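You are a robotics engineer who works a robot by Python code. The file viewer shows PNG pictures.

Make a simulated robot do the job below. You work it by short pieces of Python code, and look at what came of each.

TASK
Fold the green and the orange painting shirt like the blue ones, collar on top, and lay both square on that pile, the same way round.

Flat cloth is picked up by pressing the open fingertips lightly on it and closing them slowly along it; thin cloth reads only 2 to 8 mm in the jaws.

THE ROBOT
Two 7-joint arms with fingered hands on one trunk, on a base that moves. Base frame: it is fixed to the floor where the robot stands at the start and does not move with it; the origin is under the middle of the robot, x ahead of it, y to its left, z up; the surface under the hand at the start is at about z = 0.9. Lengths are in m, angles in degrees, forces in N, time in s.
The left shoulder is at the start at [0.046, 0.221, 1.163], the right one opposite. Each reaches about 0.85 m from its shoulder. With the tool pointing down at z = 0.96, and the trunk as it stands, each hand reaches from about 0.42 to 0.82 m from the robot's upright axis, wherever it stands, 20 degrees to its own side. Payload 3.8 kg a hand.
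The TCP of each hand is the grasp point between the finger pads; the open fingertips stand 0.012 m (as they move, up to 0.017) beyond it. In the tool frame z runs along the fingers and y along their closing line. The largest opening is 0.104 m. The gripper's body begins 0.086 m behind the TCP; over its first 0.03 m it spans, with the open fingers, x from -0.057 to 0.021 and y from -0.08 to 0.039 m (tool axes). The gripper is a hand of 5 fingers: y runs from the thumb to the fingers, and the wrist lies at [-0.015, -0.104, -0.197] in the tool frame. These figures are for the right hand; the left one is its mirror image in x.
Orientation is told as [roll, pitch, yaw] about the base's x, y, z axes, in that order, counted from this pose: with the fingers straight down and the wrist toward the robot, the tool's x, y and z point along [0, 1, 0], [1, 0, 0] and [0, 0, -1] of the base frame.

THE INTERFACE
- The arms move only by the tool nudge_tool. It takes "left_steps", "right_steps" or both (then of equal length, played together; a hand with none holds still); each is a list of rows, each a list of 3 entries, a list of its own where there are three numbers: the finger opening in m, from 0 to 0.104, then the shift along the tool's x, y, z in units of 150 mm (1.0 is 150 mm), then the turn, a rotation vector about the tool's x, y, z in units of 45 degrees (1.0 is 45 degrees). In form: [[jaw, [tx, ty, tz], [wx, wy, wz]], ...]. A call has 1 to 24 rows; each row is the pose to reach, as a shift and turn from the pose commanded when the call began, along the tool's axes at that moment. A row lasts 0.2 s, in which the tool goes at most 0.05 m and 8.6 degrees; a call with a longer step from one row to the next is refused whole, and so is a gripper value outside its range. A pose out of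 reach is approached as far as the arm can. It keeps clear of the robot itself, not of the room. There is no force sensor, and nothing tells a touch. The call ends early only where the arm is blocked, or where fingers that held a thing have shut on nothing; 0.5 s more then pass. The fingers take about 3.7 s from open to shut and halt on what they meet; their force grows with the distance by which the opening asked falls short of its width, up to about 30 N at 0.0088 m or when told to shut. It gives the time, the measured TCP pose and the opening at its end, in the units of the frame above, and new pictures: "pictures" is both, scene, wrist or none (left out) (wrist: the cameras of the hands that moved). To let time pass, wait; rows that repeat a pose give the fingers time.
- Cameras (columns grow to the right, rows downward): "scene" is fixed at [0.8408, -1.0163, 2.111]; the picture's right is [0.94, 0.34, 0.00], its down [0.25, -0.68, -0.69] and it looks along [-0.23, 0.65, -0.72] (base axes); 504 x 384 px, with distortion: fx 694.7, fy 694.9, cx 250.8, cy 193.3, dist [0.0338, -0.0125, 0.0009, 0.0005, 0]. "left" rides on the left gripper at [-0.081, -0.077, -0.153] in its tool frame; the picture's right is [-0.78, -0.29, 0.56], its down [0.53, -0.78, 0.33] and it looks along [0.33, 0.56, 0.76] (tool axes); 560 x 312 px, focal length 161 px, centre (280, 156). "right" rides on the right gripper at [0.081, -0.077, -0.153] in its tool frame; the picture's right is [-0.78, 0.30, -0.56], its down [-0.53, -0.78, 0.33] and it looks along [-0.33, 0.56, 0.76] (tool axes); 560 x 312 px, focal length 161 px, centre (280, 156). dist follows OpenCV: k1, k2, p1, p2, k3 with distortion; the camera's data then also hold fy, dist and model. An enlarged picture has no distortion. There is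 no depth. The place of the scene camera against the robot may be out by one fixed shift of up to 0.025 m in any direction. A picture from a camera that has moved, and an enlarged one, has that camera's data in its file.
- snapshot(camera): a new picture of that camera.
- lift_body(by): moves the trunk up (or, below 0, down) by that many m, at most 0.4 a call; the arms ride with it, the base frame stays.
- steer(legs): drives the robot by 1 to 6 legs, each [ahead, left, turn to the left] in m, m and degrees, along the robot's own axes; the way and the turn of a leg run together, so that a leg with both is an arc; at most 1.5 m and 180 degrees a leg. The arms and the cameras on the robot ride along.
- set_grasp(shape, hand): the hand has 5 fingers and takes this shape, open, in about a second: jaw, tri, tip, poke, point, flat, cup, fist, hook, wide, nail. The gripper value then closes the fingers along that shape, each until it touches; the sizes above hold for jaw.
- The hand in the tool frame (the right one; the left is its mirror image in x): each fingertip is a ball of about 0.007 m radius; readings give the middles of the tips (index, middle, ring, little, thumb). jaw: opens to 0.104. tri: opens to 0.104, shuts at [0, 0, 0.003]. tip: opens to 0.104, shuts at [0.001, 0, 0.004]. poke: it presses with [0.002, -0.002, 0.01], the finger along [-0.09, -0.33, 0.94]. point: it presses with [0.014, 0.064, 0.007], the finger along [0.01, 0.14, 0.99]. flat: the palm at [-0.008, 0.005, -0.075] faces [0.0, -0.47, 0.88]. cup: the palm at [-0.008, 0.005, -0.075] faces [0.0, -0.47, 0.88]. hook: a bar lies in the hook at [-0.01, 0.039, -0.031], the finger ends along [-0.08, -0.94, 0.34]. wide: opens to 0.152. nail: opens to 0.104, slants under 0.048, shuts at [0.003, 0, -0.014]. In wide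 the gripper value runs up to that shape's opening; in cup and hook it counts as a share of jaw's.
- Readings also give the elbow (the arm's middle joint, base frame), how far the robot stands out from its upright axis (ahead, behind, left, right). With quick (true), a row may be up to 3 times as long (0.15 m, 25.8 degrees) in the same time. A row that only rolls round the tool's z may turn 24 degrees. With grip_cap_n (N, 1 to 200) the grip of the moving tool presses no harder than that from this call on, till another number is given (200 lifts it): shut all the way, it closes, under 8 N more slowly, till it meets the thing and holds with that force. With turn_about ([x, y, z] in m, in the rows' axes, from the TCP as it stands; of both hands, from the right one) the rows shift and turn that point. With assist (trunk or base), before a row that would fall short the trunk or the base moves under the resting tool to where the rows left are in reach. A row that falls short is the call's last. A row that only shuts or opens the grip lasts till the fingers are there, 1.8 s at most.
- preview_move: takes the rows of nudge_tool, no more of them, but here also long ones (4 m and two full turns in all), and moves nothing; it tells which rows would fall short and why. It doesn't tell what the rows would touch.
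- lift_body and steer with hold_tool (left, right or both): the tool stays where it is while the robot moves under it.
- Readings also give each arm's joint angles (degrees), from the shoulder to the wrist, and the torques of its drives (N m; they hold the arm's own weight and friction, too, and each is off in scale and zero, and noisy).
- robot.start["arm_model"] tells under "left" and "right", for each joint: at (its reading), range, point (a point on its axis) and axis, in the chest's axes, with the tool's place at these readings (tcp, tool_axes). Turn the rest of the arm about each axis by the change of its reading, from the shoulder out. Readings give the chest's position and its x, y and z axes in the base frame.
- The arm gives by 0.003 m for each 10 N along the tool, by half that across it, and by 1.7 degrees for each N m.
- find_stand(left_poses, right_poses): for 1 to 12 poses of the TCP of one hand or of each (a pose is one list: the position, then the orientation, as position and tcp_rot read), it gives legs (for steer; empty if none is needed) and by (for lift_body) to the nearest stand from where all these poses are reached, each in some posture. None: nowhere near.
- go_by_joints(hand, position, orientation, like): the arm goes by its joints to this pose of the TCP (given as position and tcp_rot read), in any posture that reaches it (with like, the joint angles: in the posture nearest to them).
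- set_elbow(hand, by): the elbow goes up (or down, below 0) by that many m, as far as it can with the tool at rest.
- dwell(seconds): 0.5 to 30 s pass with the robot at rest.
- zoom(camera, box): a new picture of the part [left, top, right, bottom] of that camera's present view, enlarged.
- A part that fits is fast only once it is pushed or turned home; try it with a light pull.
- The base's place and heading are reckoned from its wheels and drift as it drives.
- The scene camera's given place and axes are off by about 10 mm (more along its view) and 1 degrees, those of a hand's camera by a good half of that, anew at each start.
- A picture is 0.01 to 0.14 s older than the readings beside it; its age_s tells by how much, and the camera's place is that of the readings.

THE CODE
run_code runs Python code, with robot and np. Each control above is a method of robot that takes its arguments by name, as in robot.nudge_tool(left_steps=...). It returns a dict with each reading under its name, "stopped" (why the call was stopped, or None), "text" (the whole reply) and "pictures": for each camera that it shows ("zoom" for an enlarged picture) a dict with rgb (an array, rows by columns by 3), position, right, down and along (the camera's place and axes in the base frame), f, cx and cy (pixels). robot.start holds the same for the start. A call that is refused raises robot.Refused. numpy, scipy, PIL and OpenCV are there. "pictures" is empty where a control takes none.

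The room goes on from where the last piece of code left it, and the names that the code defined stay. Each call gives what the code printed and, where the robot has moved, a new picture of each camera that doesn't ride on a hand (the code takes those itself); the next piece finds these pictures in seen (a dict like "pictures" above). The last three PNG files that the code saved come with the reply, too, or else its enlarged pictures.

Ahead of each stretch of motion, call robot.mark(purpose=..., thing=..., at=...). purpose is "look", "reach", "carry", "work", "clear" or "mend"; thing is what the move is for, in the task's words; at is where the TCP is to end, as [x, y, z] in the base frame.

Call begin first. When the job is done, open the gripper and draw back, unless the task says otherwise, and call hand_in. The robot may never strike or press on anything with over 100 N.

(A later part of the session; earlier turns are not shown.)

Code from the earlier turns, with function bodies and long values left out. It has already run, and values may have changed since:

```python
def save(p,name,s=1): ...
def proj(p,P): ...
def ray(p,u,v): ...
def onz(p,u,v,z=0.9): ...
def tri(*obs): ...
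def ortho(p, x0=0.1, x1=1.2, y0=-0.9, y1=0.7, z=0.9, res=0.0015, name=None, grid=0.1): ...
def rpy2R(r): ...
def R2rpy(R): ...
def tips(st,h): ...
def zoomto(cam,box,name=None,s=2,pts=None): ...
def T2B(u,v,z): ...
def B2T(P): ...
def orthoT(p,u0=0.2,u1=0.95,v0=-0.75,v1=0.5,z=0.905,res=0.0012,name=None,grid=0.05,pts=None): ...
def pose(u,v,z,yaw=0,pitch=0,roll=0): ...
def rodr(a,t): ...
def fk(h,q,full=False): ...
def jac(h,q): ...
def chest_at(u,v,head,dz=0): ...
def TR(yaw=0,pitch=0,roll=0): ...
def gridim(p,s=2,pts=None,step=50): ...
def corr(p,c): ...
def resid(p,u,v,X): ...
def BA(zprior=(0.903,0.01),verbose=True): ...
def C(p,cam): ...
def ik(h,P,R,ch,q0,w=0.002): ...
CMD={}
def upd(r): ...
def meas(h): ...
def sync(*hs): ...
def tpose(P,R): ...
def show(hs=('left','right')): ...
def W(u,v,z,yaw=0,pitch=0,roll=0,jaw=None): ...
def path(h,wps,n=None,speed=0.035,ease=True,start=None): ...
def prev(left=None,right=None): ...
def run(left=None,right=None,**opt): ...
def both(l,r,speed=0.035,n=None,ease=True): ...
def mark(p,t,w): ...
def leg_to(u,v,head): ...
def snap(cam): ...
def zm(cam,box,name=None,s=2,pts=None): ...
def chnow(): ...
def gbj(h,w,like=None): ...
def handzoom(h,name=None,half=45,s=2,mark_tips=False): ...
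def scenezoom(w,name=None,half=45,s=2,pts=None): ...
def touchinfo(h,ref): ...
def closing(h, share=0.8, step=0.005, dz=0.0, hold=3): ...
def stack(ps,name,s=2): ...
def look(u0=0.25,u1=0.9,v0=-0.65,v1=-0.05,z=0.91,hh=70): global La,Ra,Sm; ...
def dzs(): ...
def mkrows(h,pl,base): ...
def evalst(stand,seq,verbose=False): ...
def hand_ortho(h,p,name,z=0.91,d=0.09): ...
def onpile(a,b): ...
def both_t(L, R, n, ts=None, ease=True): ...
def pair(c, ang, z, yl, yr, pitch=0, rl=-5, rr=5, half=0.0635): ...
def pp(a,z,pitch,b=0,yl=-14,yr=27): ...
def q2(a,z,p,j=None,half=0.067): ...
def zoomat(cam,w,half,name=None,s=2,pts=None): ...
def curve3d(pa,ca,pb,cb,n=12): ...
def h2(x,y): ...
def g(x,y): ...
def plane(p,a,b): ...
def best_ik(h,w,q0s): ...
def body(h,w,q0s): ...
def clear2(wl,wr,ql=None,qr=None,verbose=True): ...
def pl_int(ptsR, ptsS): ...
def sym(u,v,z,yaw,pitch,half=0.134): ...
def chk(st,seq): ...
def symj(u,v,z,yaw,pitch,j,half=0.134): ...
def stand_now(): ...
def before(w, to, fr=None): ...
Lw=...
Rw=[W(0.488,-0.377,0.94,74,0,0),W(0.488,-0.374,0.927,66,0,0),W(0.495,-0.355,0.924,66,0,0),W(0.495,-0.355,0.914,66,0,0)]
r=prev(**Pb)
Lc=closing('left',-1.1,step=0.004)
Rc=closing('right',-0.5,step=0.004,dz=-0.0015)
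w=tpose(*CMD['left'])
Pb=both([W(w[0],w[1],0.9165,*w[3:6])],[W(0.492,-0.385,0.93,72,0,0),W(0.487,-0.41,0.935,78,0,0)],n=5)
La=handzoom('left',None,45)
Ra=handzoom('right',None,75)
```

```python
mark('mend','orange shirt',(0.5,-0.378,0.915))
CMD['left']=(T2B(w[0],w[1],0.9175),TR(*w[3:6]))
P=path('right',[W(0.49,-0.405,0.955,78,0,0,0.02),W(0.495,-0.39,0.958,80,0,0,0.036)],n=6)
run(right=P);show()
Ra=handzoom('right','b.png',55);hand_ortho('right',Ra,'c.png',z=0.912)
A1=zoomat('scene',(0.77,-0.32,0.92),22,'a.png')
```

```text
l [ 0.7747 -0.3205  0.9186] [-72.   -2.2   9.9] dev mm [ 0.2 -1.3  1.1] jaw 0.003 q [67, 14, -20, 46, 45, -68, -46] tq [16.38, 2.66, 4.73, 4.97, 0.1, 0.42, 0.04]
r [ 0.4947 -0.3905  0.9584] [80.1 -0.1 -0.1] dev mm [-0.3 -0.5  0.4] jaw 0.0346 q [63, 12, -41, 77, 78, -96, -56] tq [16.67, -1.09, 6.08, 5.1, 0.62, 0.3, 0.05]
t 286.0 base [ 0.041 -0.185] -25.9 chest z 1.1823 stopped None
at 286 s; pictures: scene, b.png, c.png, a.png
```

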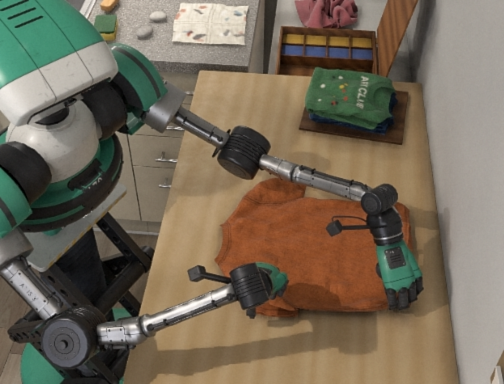

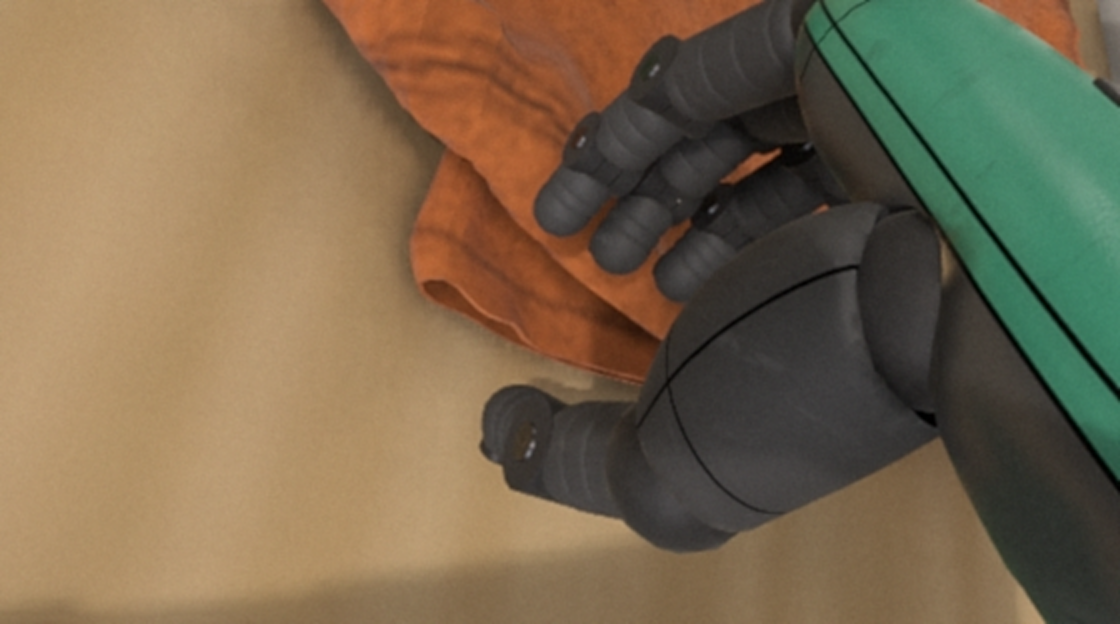

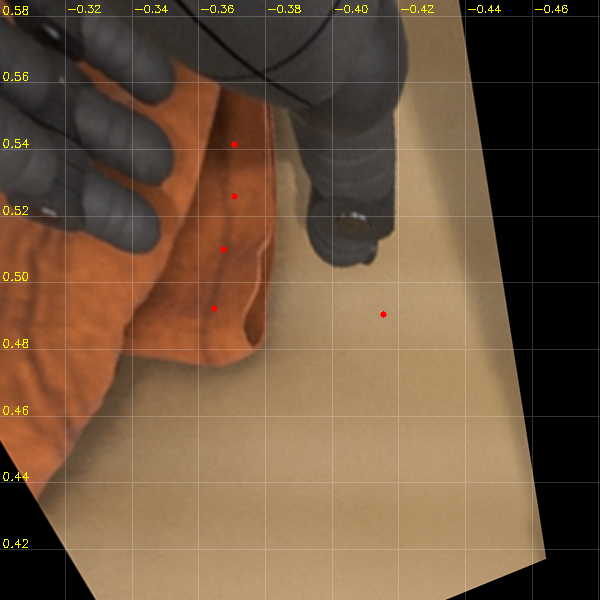

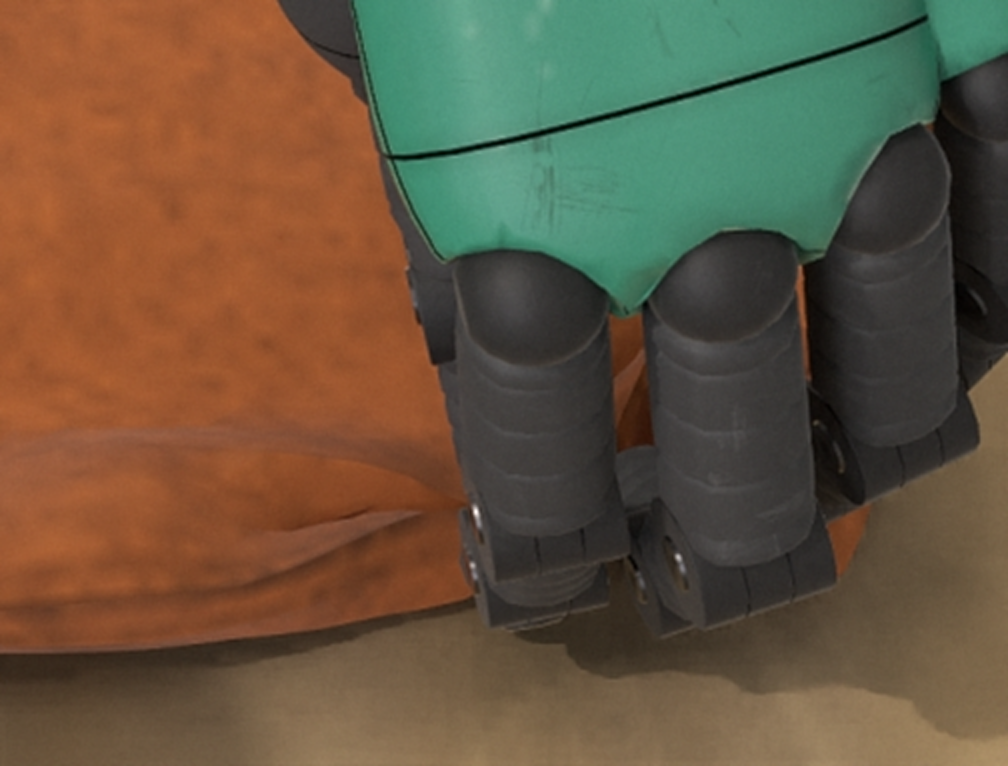

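```python
for u,y,p,ro in [(0.78,-72,2,4),(0.775,-66,2,4),(0.77,-66,2,3),(0.77,-60,2,2),(0.765,-66,3,2)]:
    P=path('left',[W(u,-0.33,0.935,y,p,ro,0.04),W(u,-0.33,0.912,y,p,ro,0.04)],n=6)
    print(u,y,p,ro,robot.preview_move(left_steps=mkrows('left',P,CMD['left']))['text'][:120].replace('\n',' '))
```

```text
0.78 -72 2 4 left hand would fall short: row 5, 6 (row 5: the arm is stretched; short by 0.009 m and 0.0 degrees; the last pose is in
0.775 -66 2 4 every row is in reach left fingertips at the last pose, as now bent (base frame): [[0.834, -0.141, 0.908], [0.846, -0.12
0.77 -66 2 3 every row is in reach left fingertips at the last pose, as now bent (base frame): [[0.829, -0.142, 0.908], [0.841, -0.12
0.77 -60 2 2 every row is in reach left fingertips at the last pose, as now bent (base frame): [[0.83, -0.142, 0.909], [0.84, -0.128,
0.765 -66 3 2 every row is in reach left fingertips at the last pose, as now bent (base frame): [[0.824, -0.143, 0.908], [0.836, -0.13
at 286 s; pictures: scene
```

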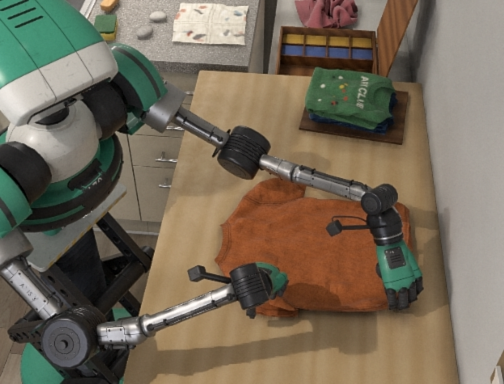

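```python
w=tpose(*CMD['left'])
Lw=[W(w[0],w[1],0.922,*w[3:6]),W(w[0],w[1]+0.001,0.93,*w[3:6]),W(w[0],w[1]+0.002,0.935,*w[3:6])]
Rw=[W(0.494,-0.388,0.928,79,0,0,0.04),W(0.497,-0.371,0.924,78,0,0,0.04),W(0.497,-0.371,0.9115,78,0,0,0.04)]
run(**both_t(Lw,Rw,7));show()
La=handzoom('left',None,45);Ra=handzoom('right',None,45);stack([La,Ra],'b.png')
```

```text
l [ 0.7752 -0.3179  0.9362] [-72.   -2.2   9.9] dev mm [ 0.6 -0.6  1.2] jaw 0.003 q [68, 14, -20, 47, 45, -70, -46] tq [16.84, 2.33, 4.9, 5.87, 0.2, 0.54, 0.08]
r [ 0.4972 -0.3708  0.9157] [78.2 -0.5 -0.2] dev mm [0.2 0.2 4.2] jaw 0.0399 q [60, 13, -47, 78, 78, -89, -56] tq [12.52, 0.35, 3.85, 3.05, -0.18, -0.21, -0.09]
t 287.8 base [ 0.041 -0.185] -25.9 chest z 1.1824 stopped None
at 288 s; pictures: scene, b.png
```

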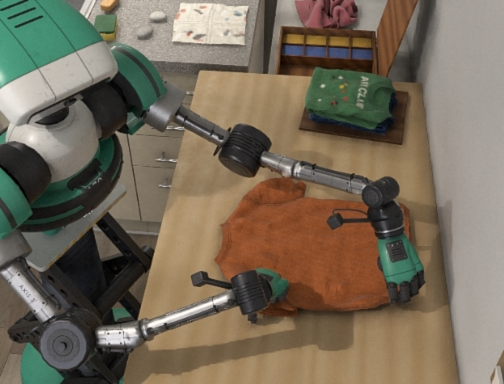

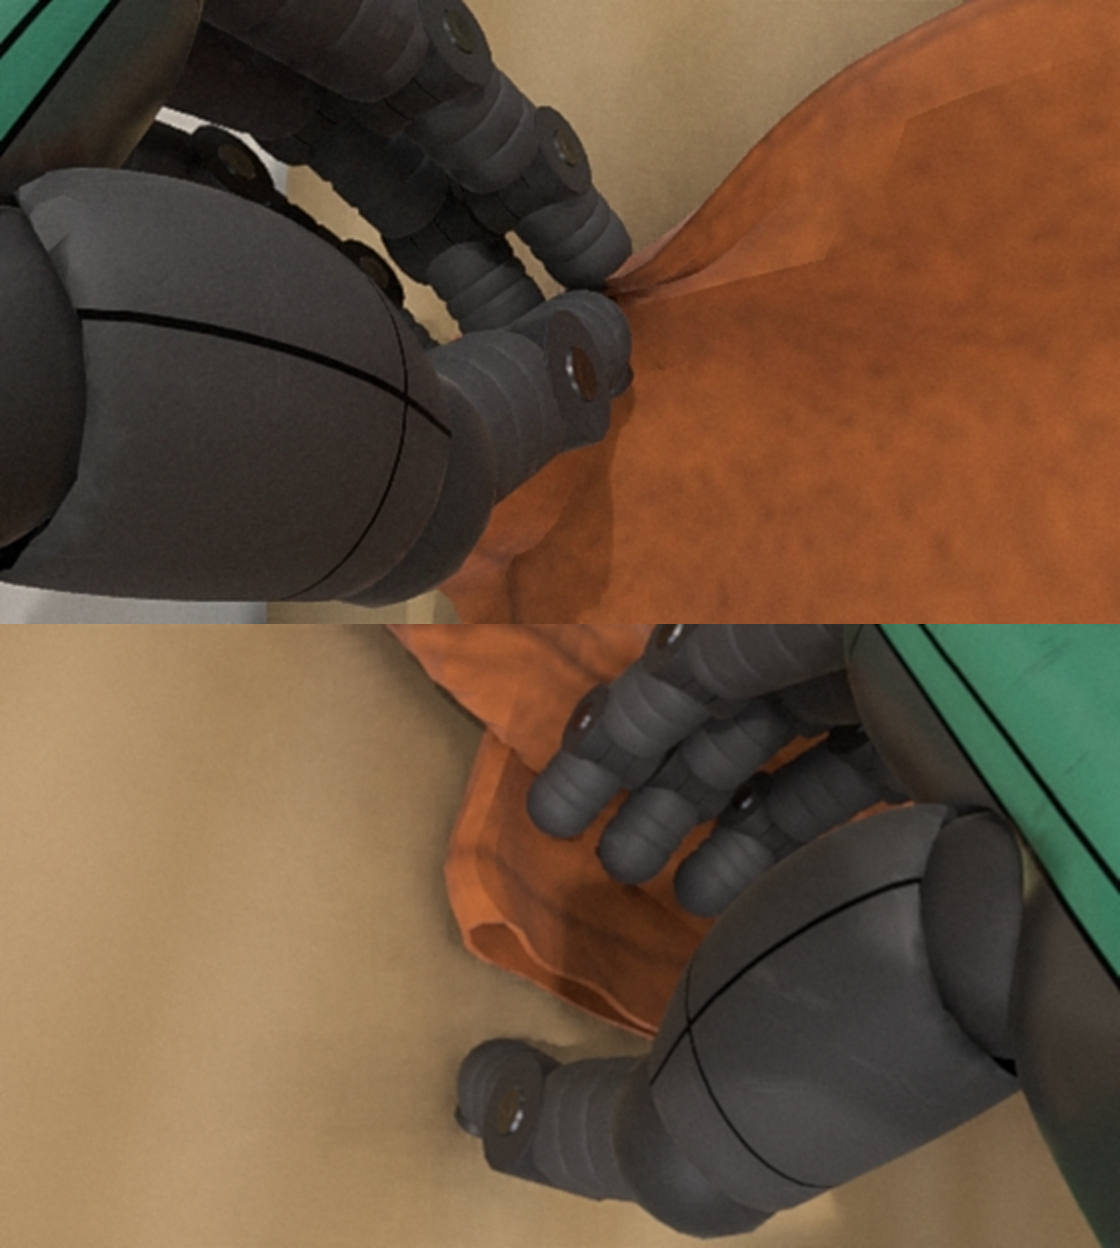

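```python
run(right=closing('right',0.9,step=0.004),grip_cap_n=12);show()
Ra=handzoom('right','b.png',40)
A1=zoomat('scene',(0.5,-0.35,0.92),30,'a.png')
```

```text
l [ 0.7751 -0.3182  0.9361] [-72.   -2.2   9.9] dev mm [ 0.6 -0.9  1.1] jaw 0.003 q [68, 14, -20, 47, 45, -70, -46] tq [17.27, 2.51, 5.06, 5.53, 0.21, 0.6, 0.05]
r [ 0.5012 -0.3554  0.9148] [78.2 -0.3 -0.1] dev mm [ 0.9 -0.3  3.3] jaw 0.0122 q [61, 11, -48, 77, 77, -88, -55] tq [13.48, -1.6, 4.5, 3.22, 0.13, 0.05, -0.05]
t 290.7 base [ 0.041 -0.185] -25.9 chest z 1.1823 stopped None
at 291 s; pictures: scene, b.png, a.png
```

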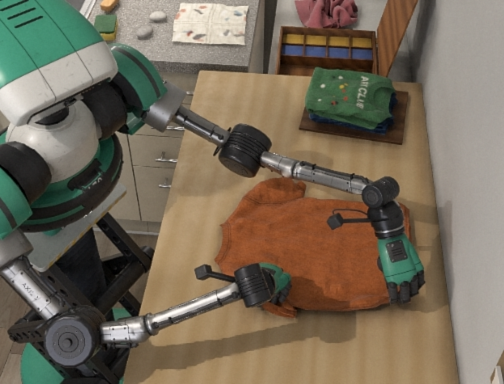

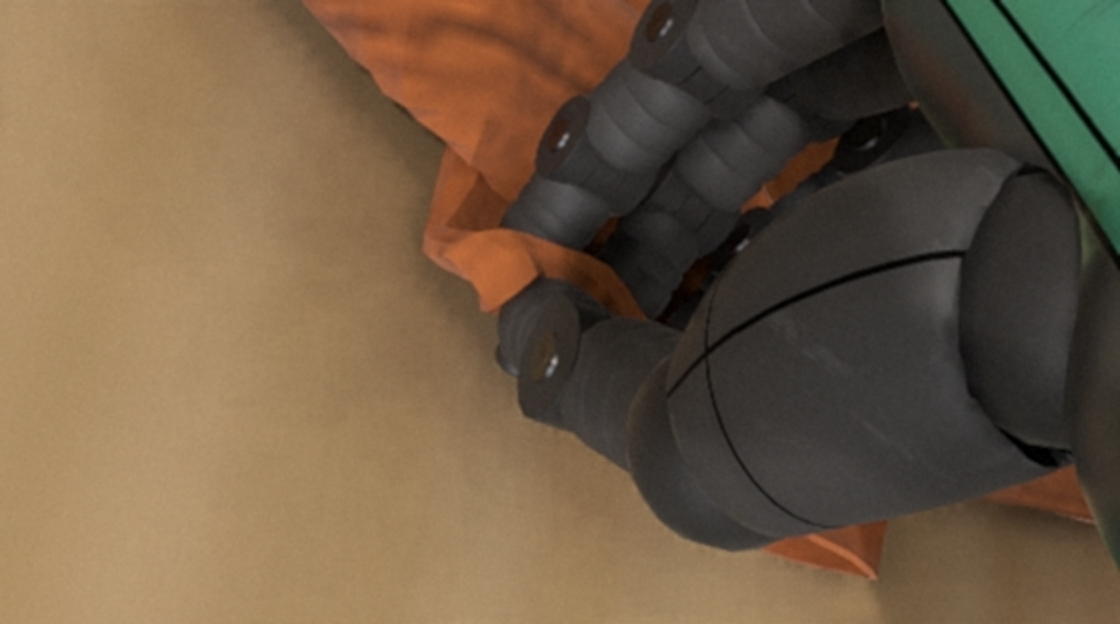

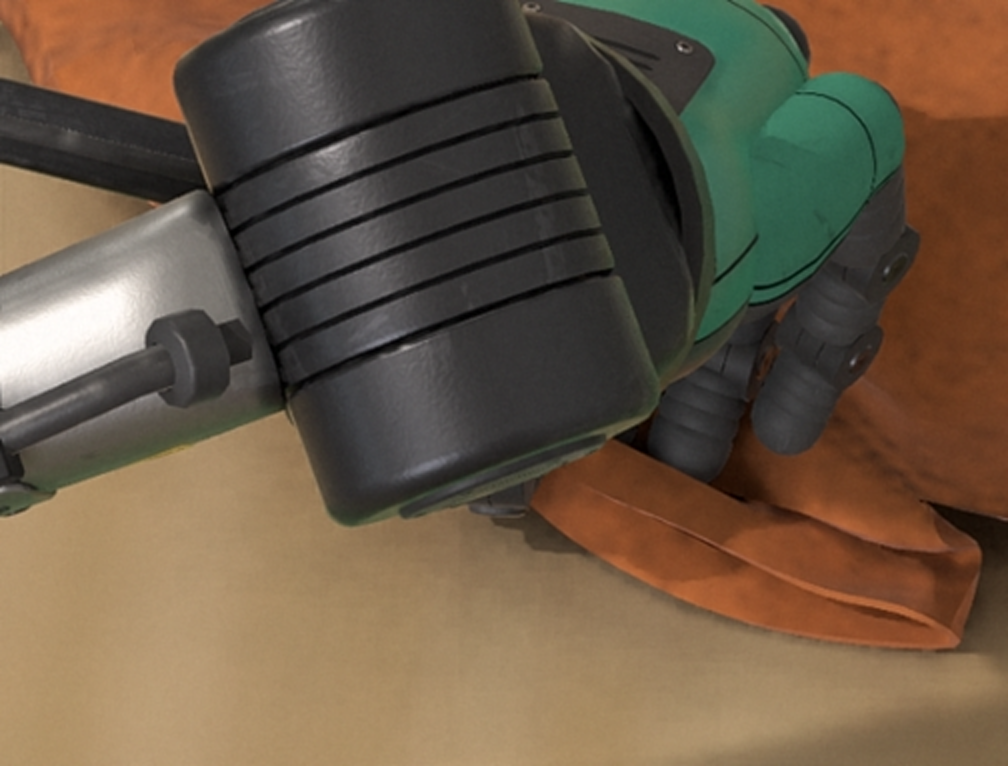

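```python
mark('work','orange shirt',(0.485,-0.423,0.932))
run(right=path('right',[W(0.499,-0.368,0.925,79,0,0),W(0.492,-0.40,0.931,82,0,0),W(0.485,-0.423,0.932,85,0,0)],n=7));show()
Ra=snap('right');La=snap('left');stack([La,Ra],'b.png')
A1=zoomat('scene',(0.58,-0.25,0.92),105,'a.png')
orthoT(Ra,u0=0.33,u1=0.7,v0=-0.5,v1=-0.1,z=0.912,res=0.0006,name='c.png',grid=0.05);
```

```text
l [ 0.7754 -0.3182  0.9359] [-72.   -2.2   9.9] dev mm [ 0.9 -1.   0.9] jaw 0.003 q [68, 14, -20, 47, 45, -70, -46] tq [17.34, 2.44, 5.05, 5.46, 0.16, 0.61, 0.03]
r [ 0.4852 -0.4238  0.9321] [85.1  0.   0.1] dev mm [ 0.2 -0.8  0.1] jaw 0.0065 q [63, 16, -44, 74, 83, -96, -66] tq [17.15, -0.55, 6.21, 4.55, 0.56, 0.02, 0.01]
t 292.5 base [ 0.041 -0.185] -25.9 chest z 1.1826 stopped None
at 293 s; pictures: scene, b.png, a.png, c.png
```

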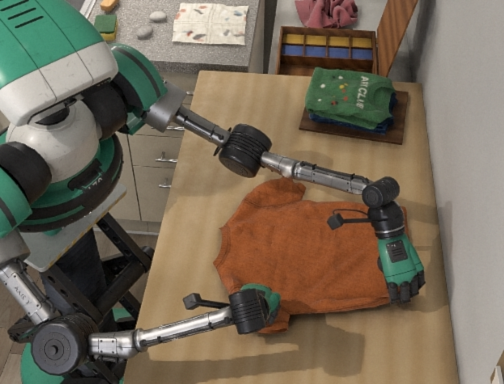

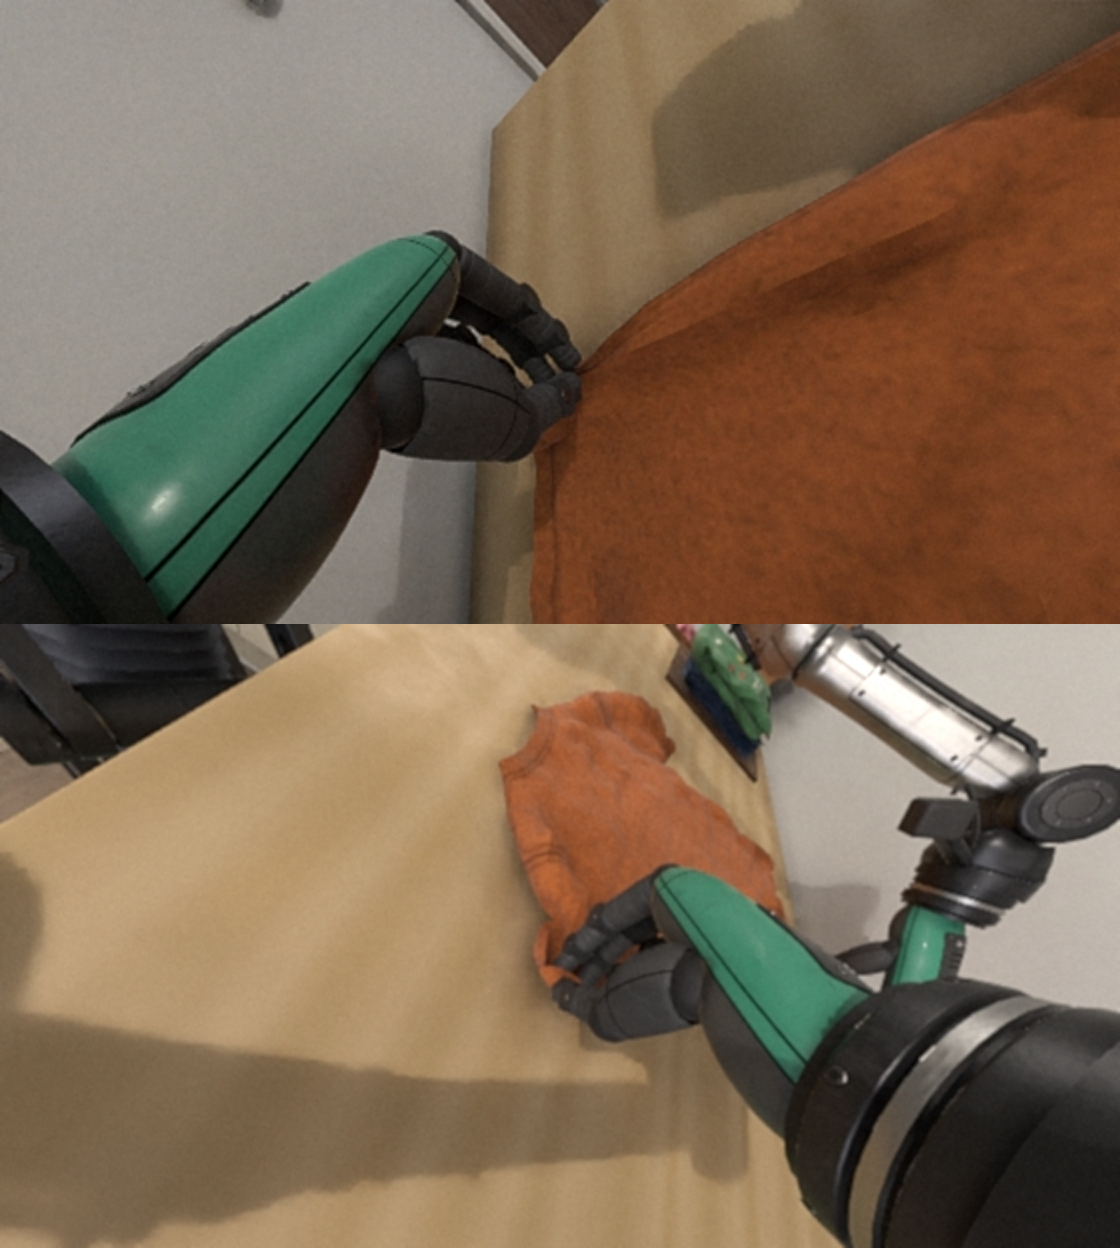

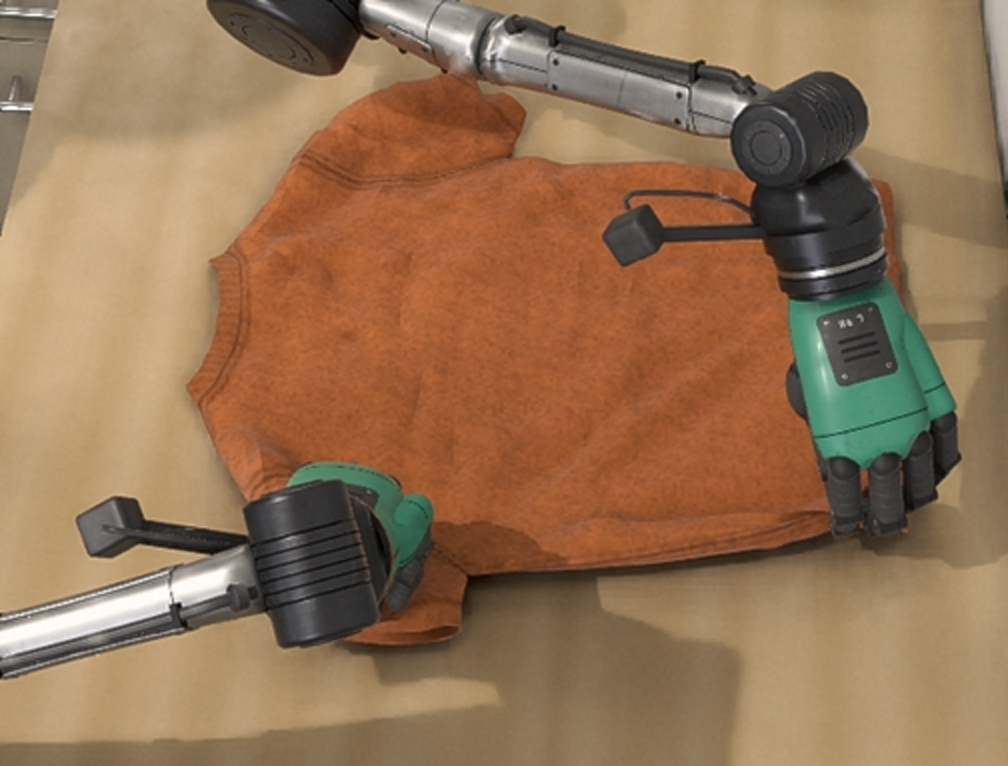

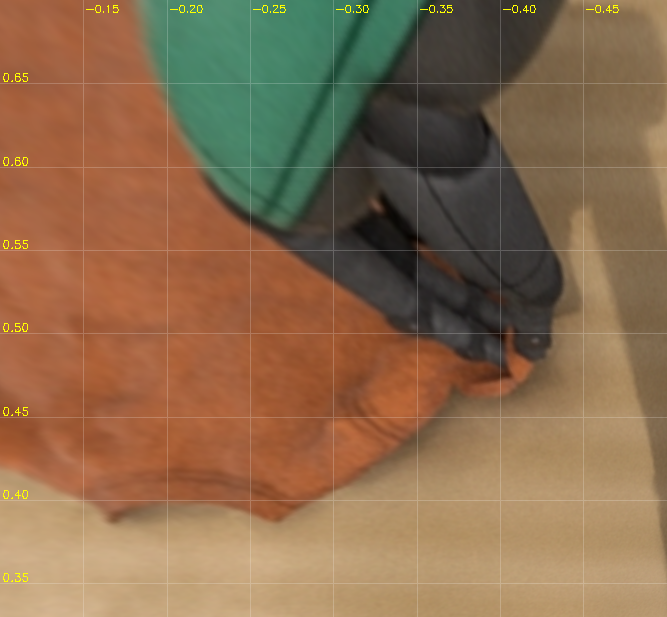

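```python
orthoT(A1,u0=0.33,u1=0.87,v0=-0.5,v1=0.05,z=0.908,res=0.0006,name='a.png',grid=0.05)
Rz=zoomat('right',(0.46,-0.37,0.92),40,'b.png')
A2=zoomat('scene',(0.53,-0.38,0.92),30,'c.png')
```

```text
at 293 s; pictures: a.png, b.png, c.png
```

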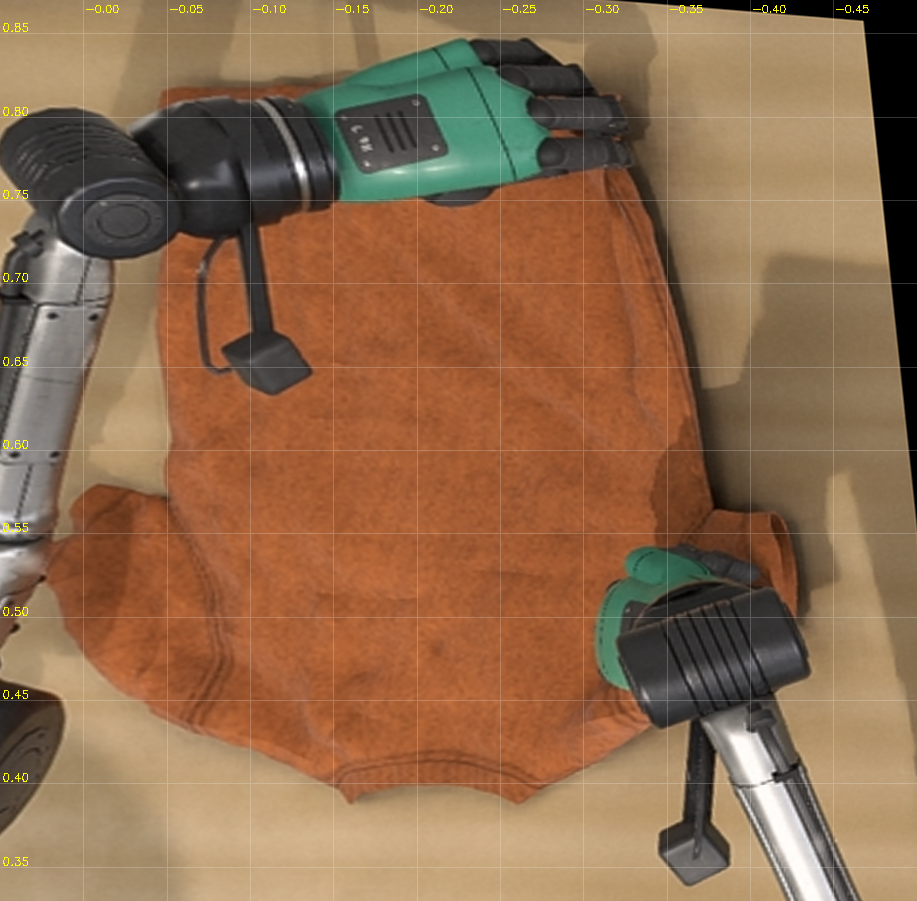

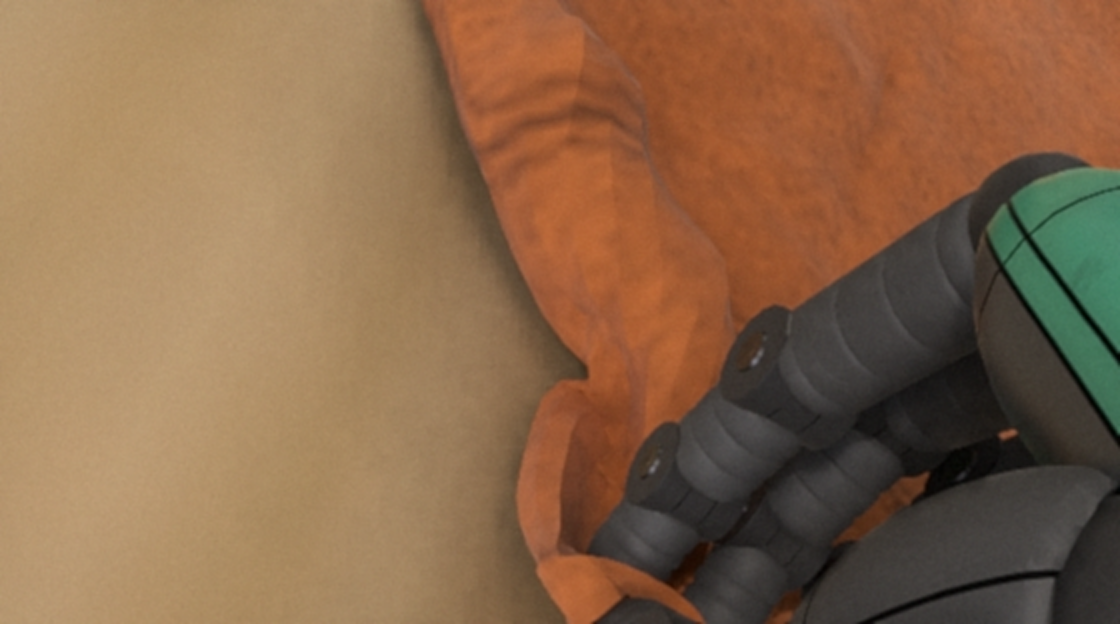

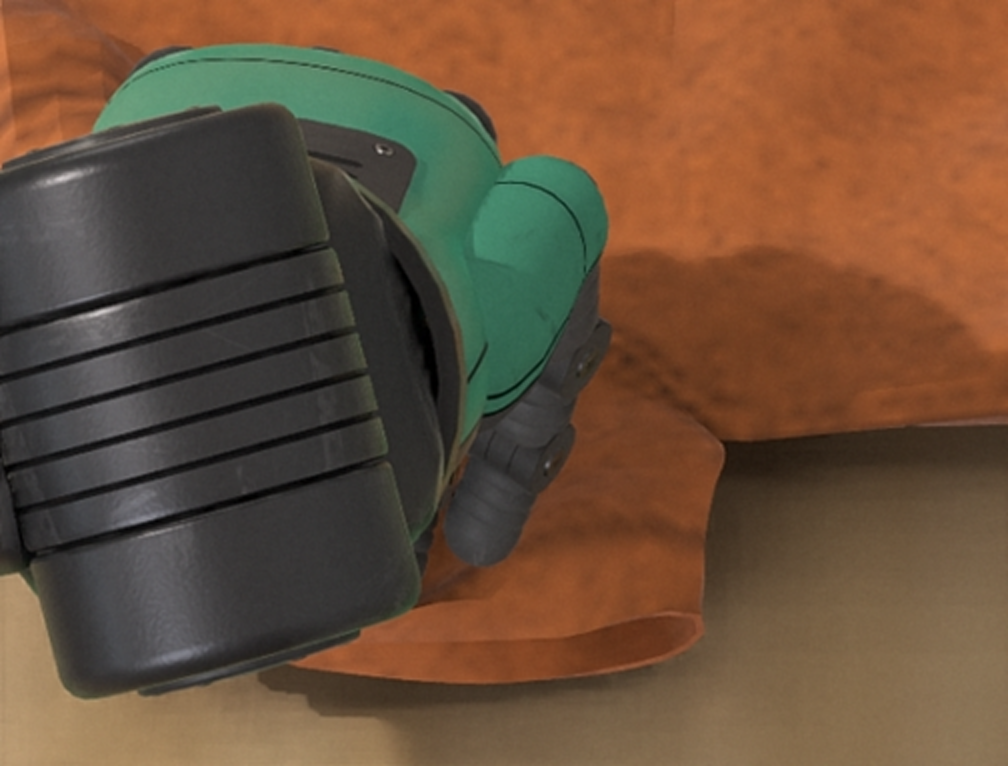

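```python
mark('work','orange shirt',(0.487,-0.19,0.945))
Lw=[W(0.775,-0.312,0.944,-74,-8,11),W(0.775,-0.296,0.951,-78,-16,13),W(0.776,-0.278,0.948,-82,-24,14),W(0.776,-0.264,0.938,-85,-30,15)]
Rw=[W(0.486,-0.385,0.985,85,0,0),W(0.487,-0.305,1.018,84,3,0),W(0.487,-0.228,0.992,82,7,0),W(0.487,-0.19,0.947,80,10,0)]
Pb=both_t(Lw,Rw,14)
ch=chest_at(*stand_now(),0.015);clear2(Lw[-1],Rw[-1])
r=prev(**Pb)
if r['text'].startswith('every row'):
    run(**Pb);show()
    Ra=snap('right');La=handzoom('left',None,90);stack([La,Ra],'b.png')
    A1=zoomat('scene',(0.6,-0.22,0.92),105,'a.png')
    orthoT(A1,u0=0.33,u1=0.87,v0=-0.4,v1=0.05,z=0.912,res=0.0006,name='c.png',grid=0.05)
```

```text
[0.776, -0.264, 0.938, -85, -30, 15] [0.487, -0.19, 0.947, 80, 10, 0] clear 0.072 L e0.000 m50 j2 [0.41 0.02 1.01] R e0.000 m21 j2 [ 0.26 -0.5   1.14] [88, -2, -83, 76, 93, -72, -31]
every row is in reach
left fingertips at the last pose, as now bent (base frame): [[0.817, -0.078, 0.939], [0.83, -0.067, 0.942], [0.843, -0.056, 0.947], [0.852, -0.047, 0.961], [0.816, -0.063, 0.934]]
right fingertips at the last pose, as now bent (base frame): [[0.512, -0.056, 0.942], [0.529, -0.056, 0.943], [0.545, -0.058, 0.946], [0.56, -0.052, 0.958], [0.518, -0.07, 0.947]]
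l [ 0.7766 -0.2641  0.9391] [-85.  -30.2  14.8] dev mm [ 0.6 -0.1  1.1] jaw 0.003 q [50, 21, 0, 58, 74, -67, -77] tq [15.33, 4.63, 4.31, 5.69, 0.69, 0.35, 0.04]
r [ 0.4872 -0.1904  0.9478] [79.8 10.1  0. ] dev mm [ 0.2 -0.4  0.8] jaw 0.0042 q [82, -4, -76, 74, 85, -77, -32] tq [14.8, -1.46, 8.55, 2.64, 0.22, 0.46, -0.05]
t 296.1 base [ 0.041 -0.185] -25.9 chest z 1.1827 stopped None
at 296 s; pictures: scene, b.png, a.png, c.png
```

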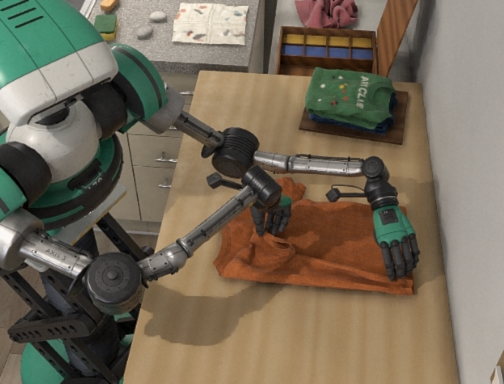

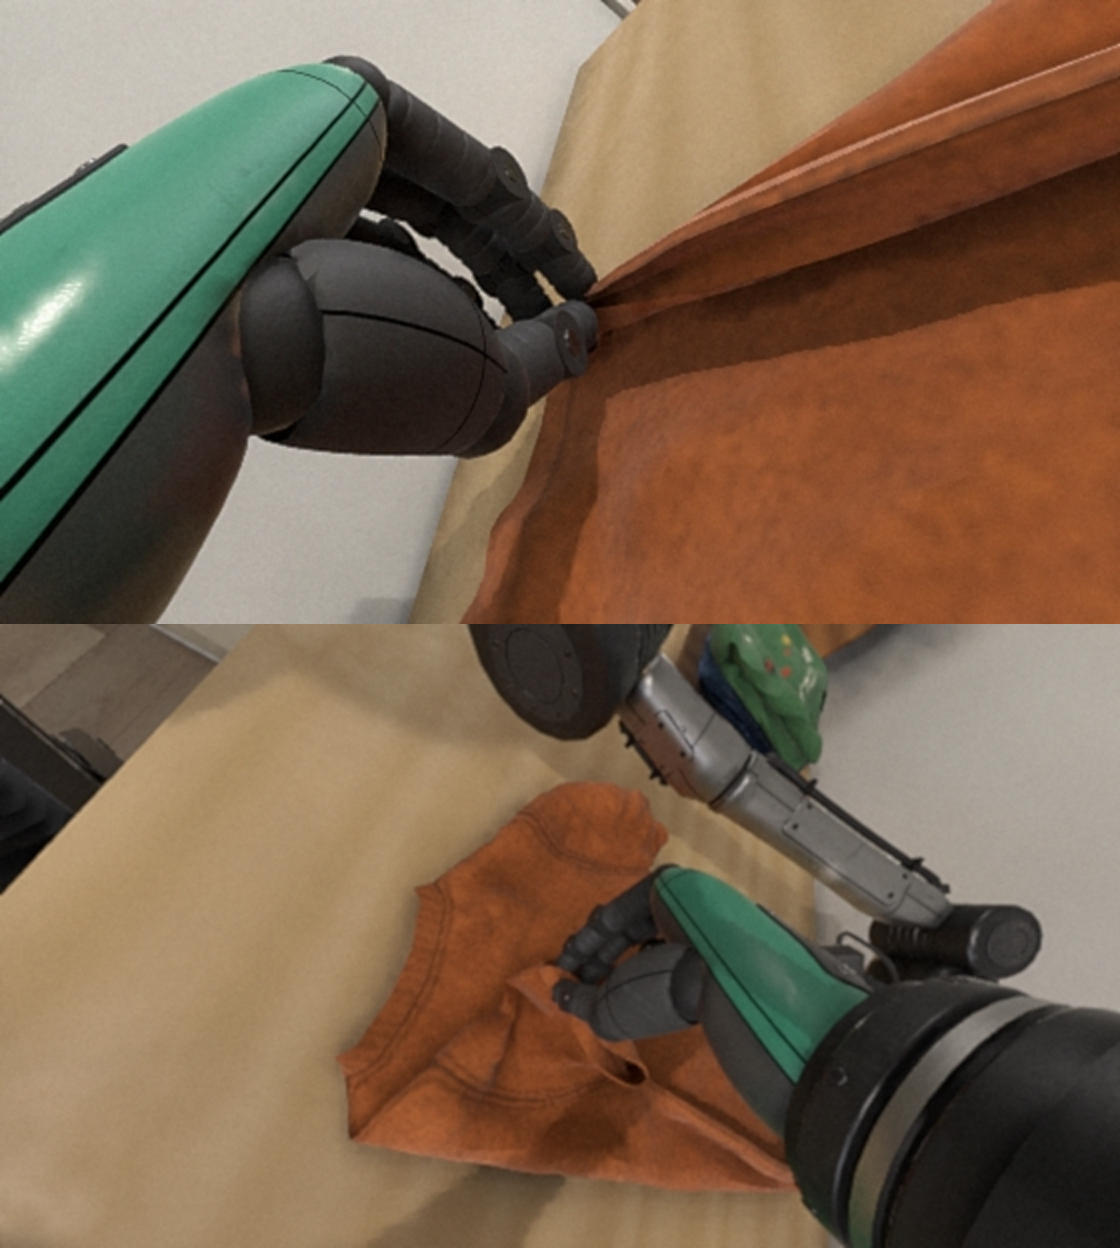

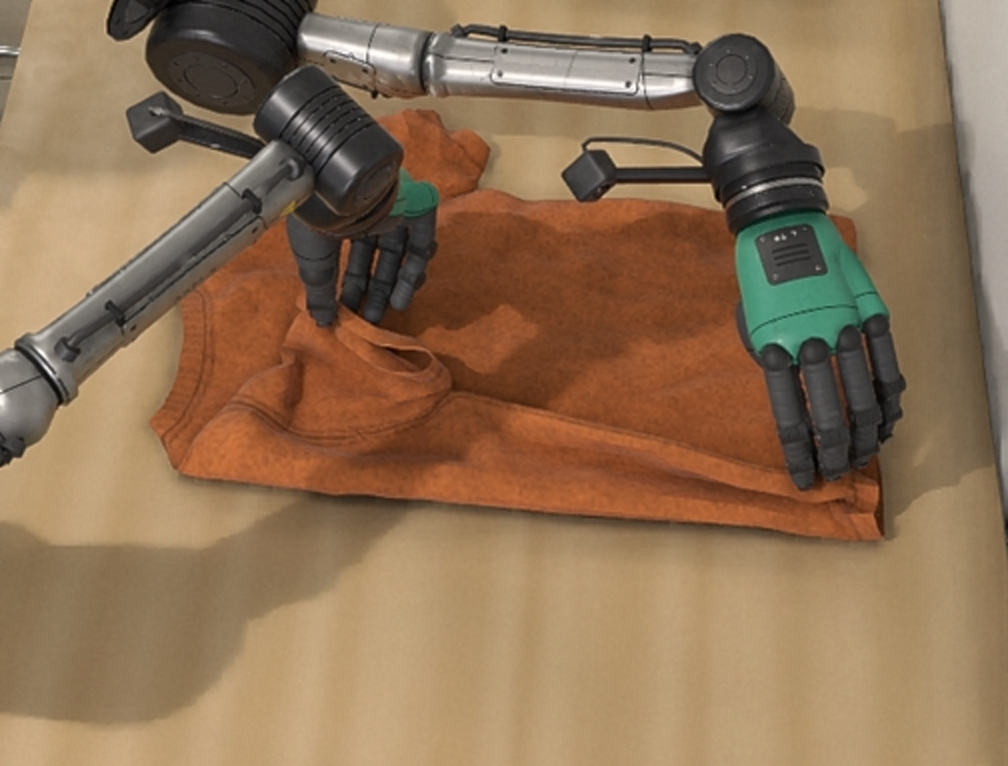

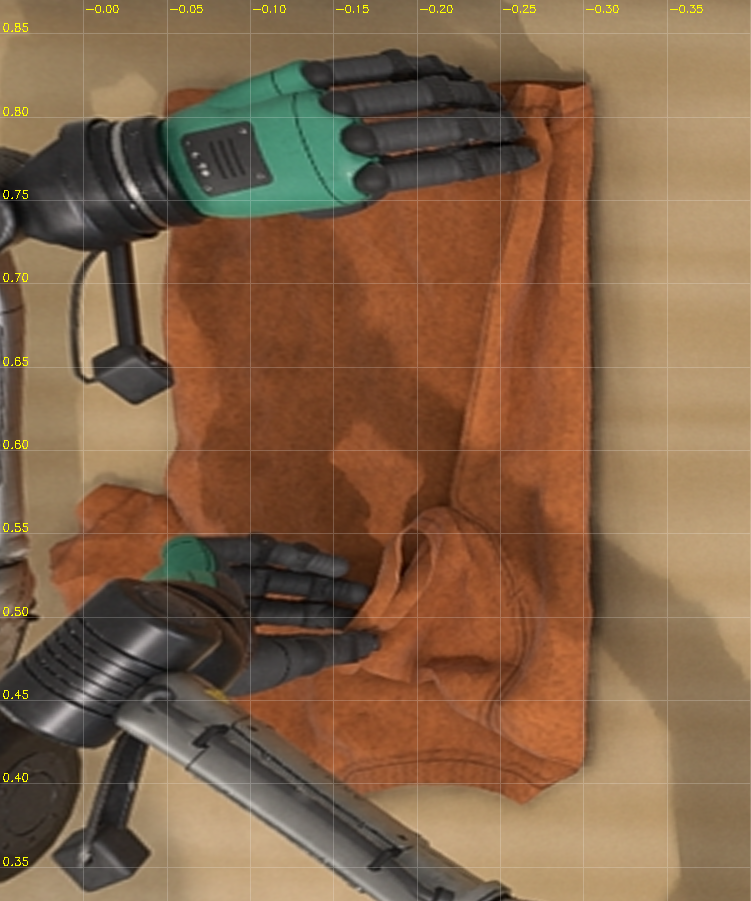

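```python
A2=zoomat('scene',(0.77,-0.265,0.92),26,'a.png')
A3=zoomat('scene',(0.49,-0.22,0.925),34,'b.png')
```

```text
at 296 s; pictures: a.png, b.png
```

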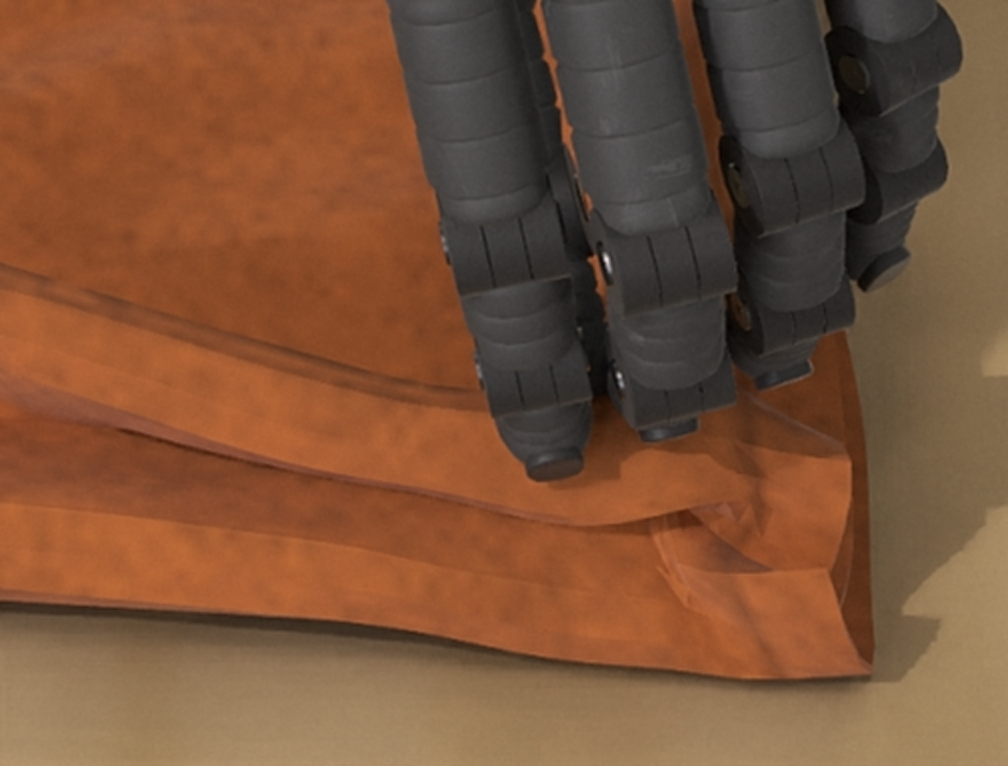

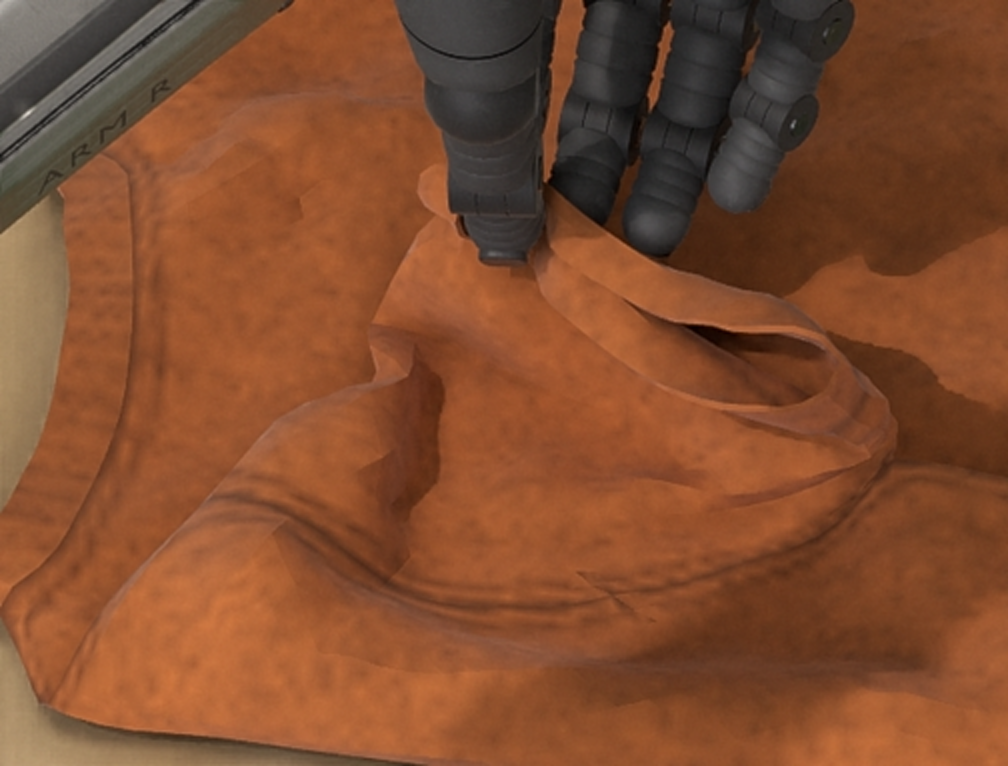

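```python
run(**both([W(0.776,-0.254,0.929,-85,-30,15)],[W(0.488,-0.177,0.931,80,12,0)],n=3))
mark('clear','orange shirt',(0.49,-0.14,0.98))
L=[W(0.776,-0.246,0.934,-85,-28,15,0.02),W(0.776,-0.236,0.933,-85,-22,14,0.02),W(0.776,-0.226,0.936,-85,-16,13,0.022),W(0.772,-0.218,0.955,-82,-12,12,0.027),W(0.765,-0.21,0.98,-78,-10,10,0.032)]
R=[W(0.489,-0.168,0.933,80,10,0,0.02),W(0.491,-0.156,0.932,80,6,0,0.02),W(0.493,-0.144,0.934,80,2,0,0.022),W(0.494,-0.138,0.955,78,0,0,0.027),W(0.494,-0.138,0.98,75,0,0,0.032)]
r=prev(left=L,right=R)
if r['text'].startswith('every row'):
    run(left=L,right=R);show()
    Ra=snap('right');La=handzoom('left',None,90);stack([La,Ra],'b.png')
    A1=zoomat('scene',(0.6,-0.22,0.92),105,'a.png')
    orthoT(A1,u0=0.33,u1=0.87,v0=-0.4,v1=0.05,z=0.912,res=0.0006,name='c.png',grid=0.05)
```

```text
every row is in reach
left fingertips at the last pose, as now bent (base frame): [[0.793, -0.026, 0.977], [0.807, -0.017, 0.981], [0.82, -0.006, 0.986], [0.831, 0.0, 1.0], [0.791, -0.013, 0.978]]
right fingertips at the last pose, as now bent (base frame): [[0.507, -0.003, 0.977], [0.524, -0.006, 0.978], [0.54, -0.009, 0.981], [0.555, -0.007, 0.993], [0.512, -0.017, 0.979]]
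l [ 0.7653 -0.2104  0.9805] [-78.1 -10.2  10. ] dev mm [ 0.3 -0.4  0.5] jaw 0.0296 q [57, 28, -9, 66, 60, -80, -54] tq [15.51, 5.1, 5.93, 4.82, 0.51, 0.55, 0.01]
r [ 0.4938 -0.1383  0.9808] [75.1  0.1  0. ] dev mm [-0.2 -0.3  0.8] jaw 0.0327 q [94, -4, -87, 75, 102, -58, -26] tq [15.18, -0.4, 9.43, 0.34, 0.28, 0.44, -0.08]
t 299.2 base [ 0.041 -0.185] -25.9 chest z 1.1823 stopped None
at 299 s; pictures: scene, b.png, a.png, c.png
```

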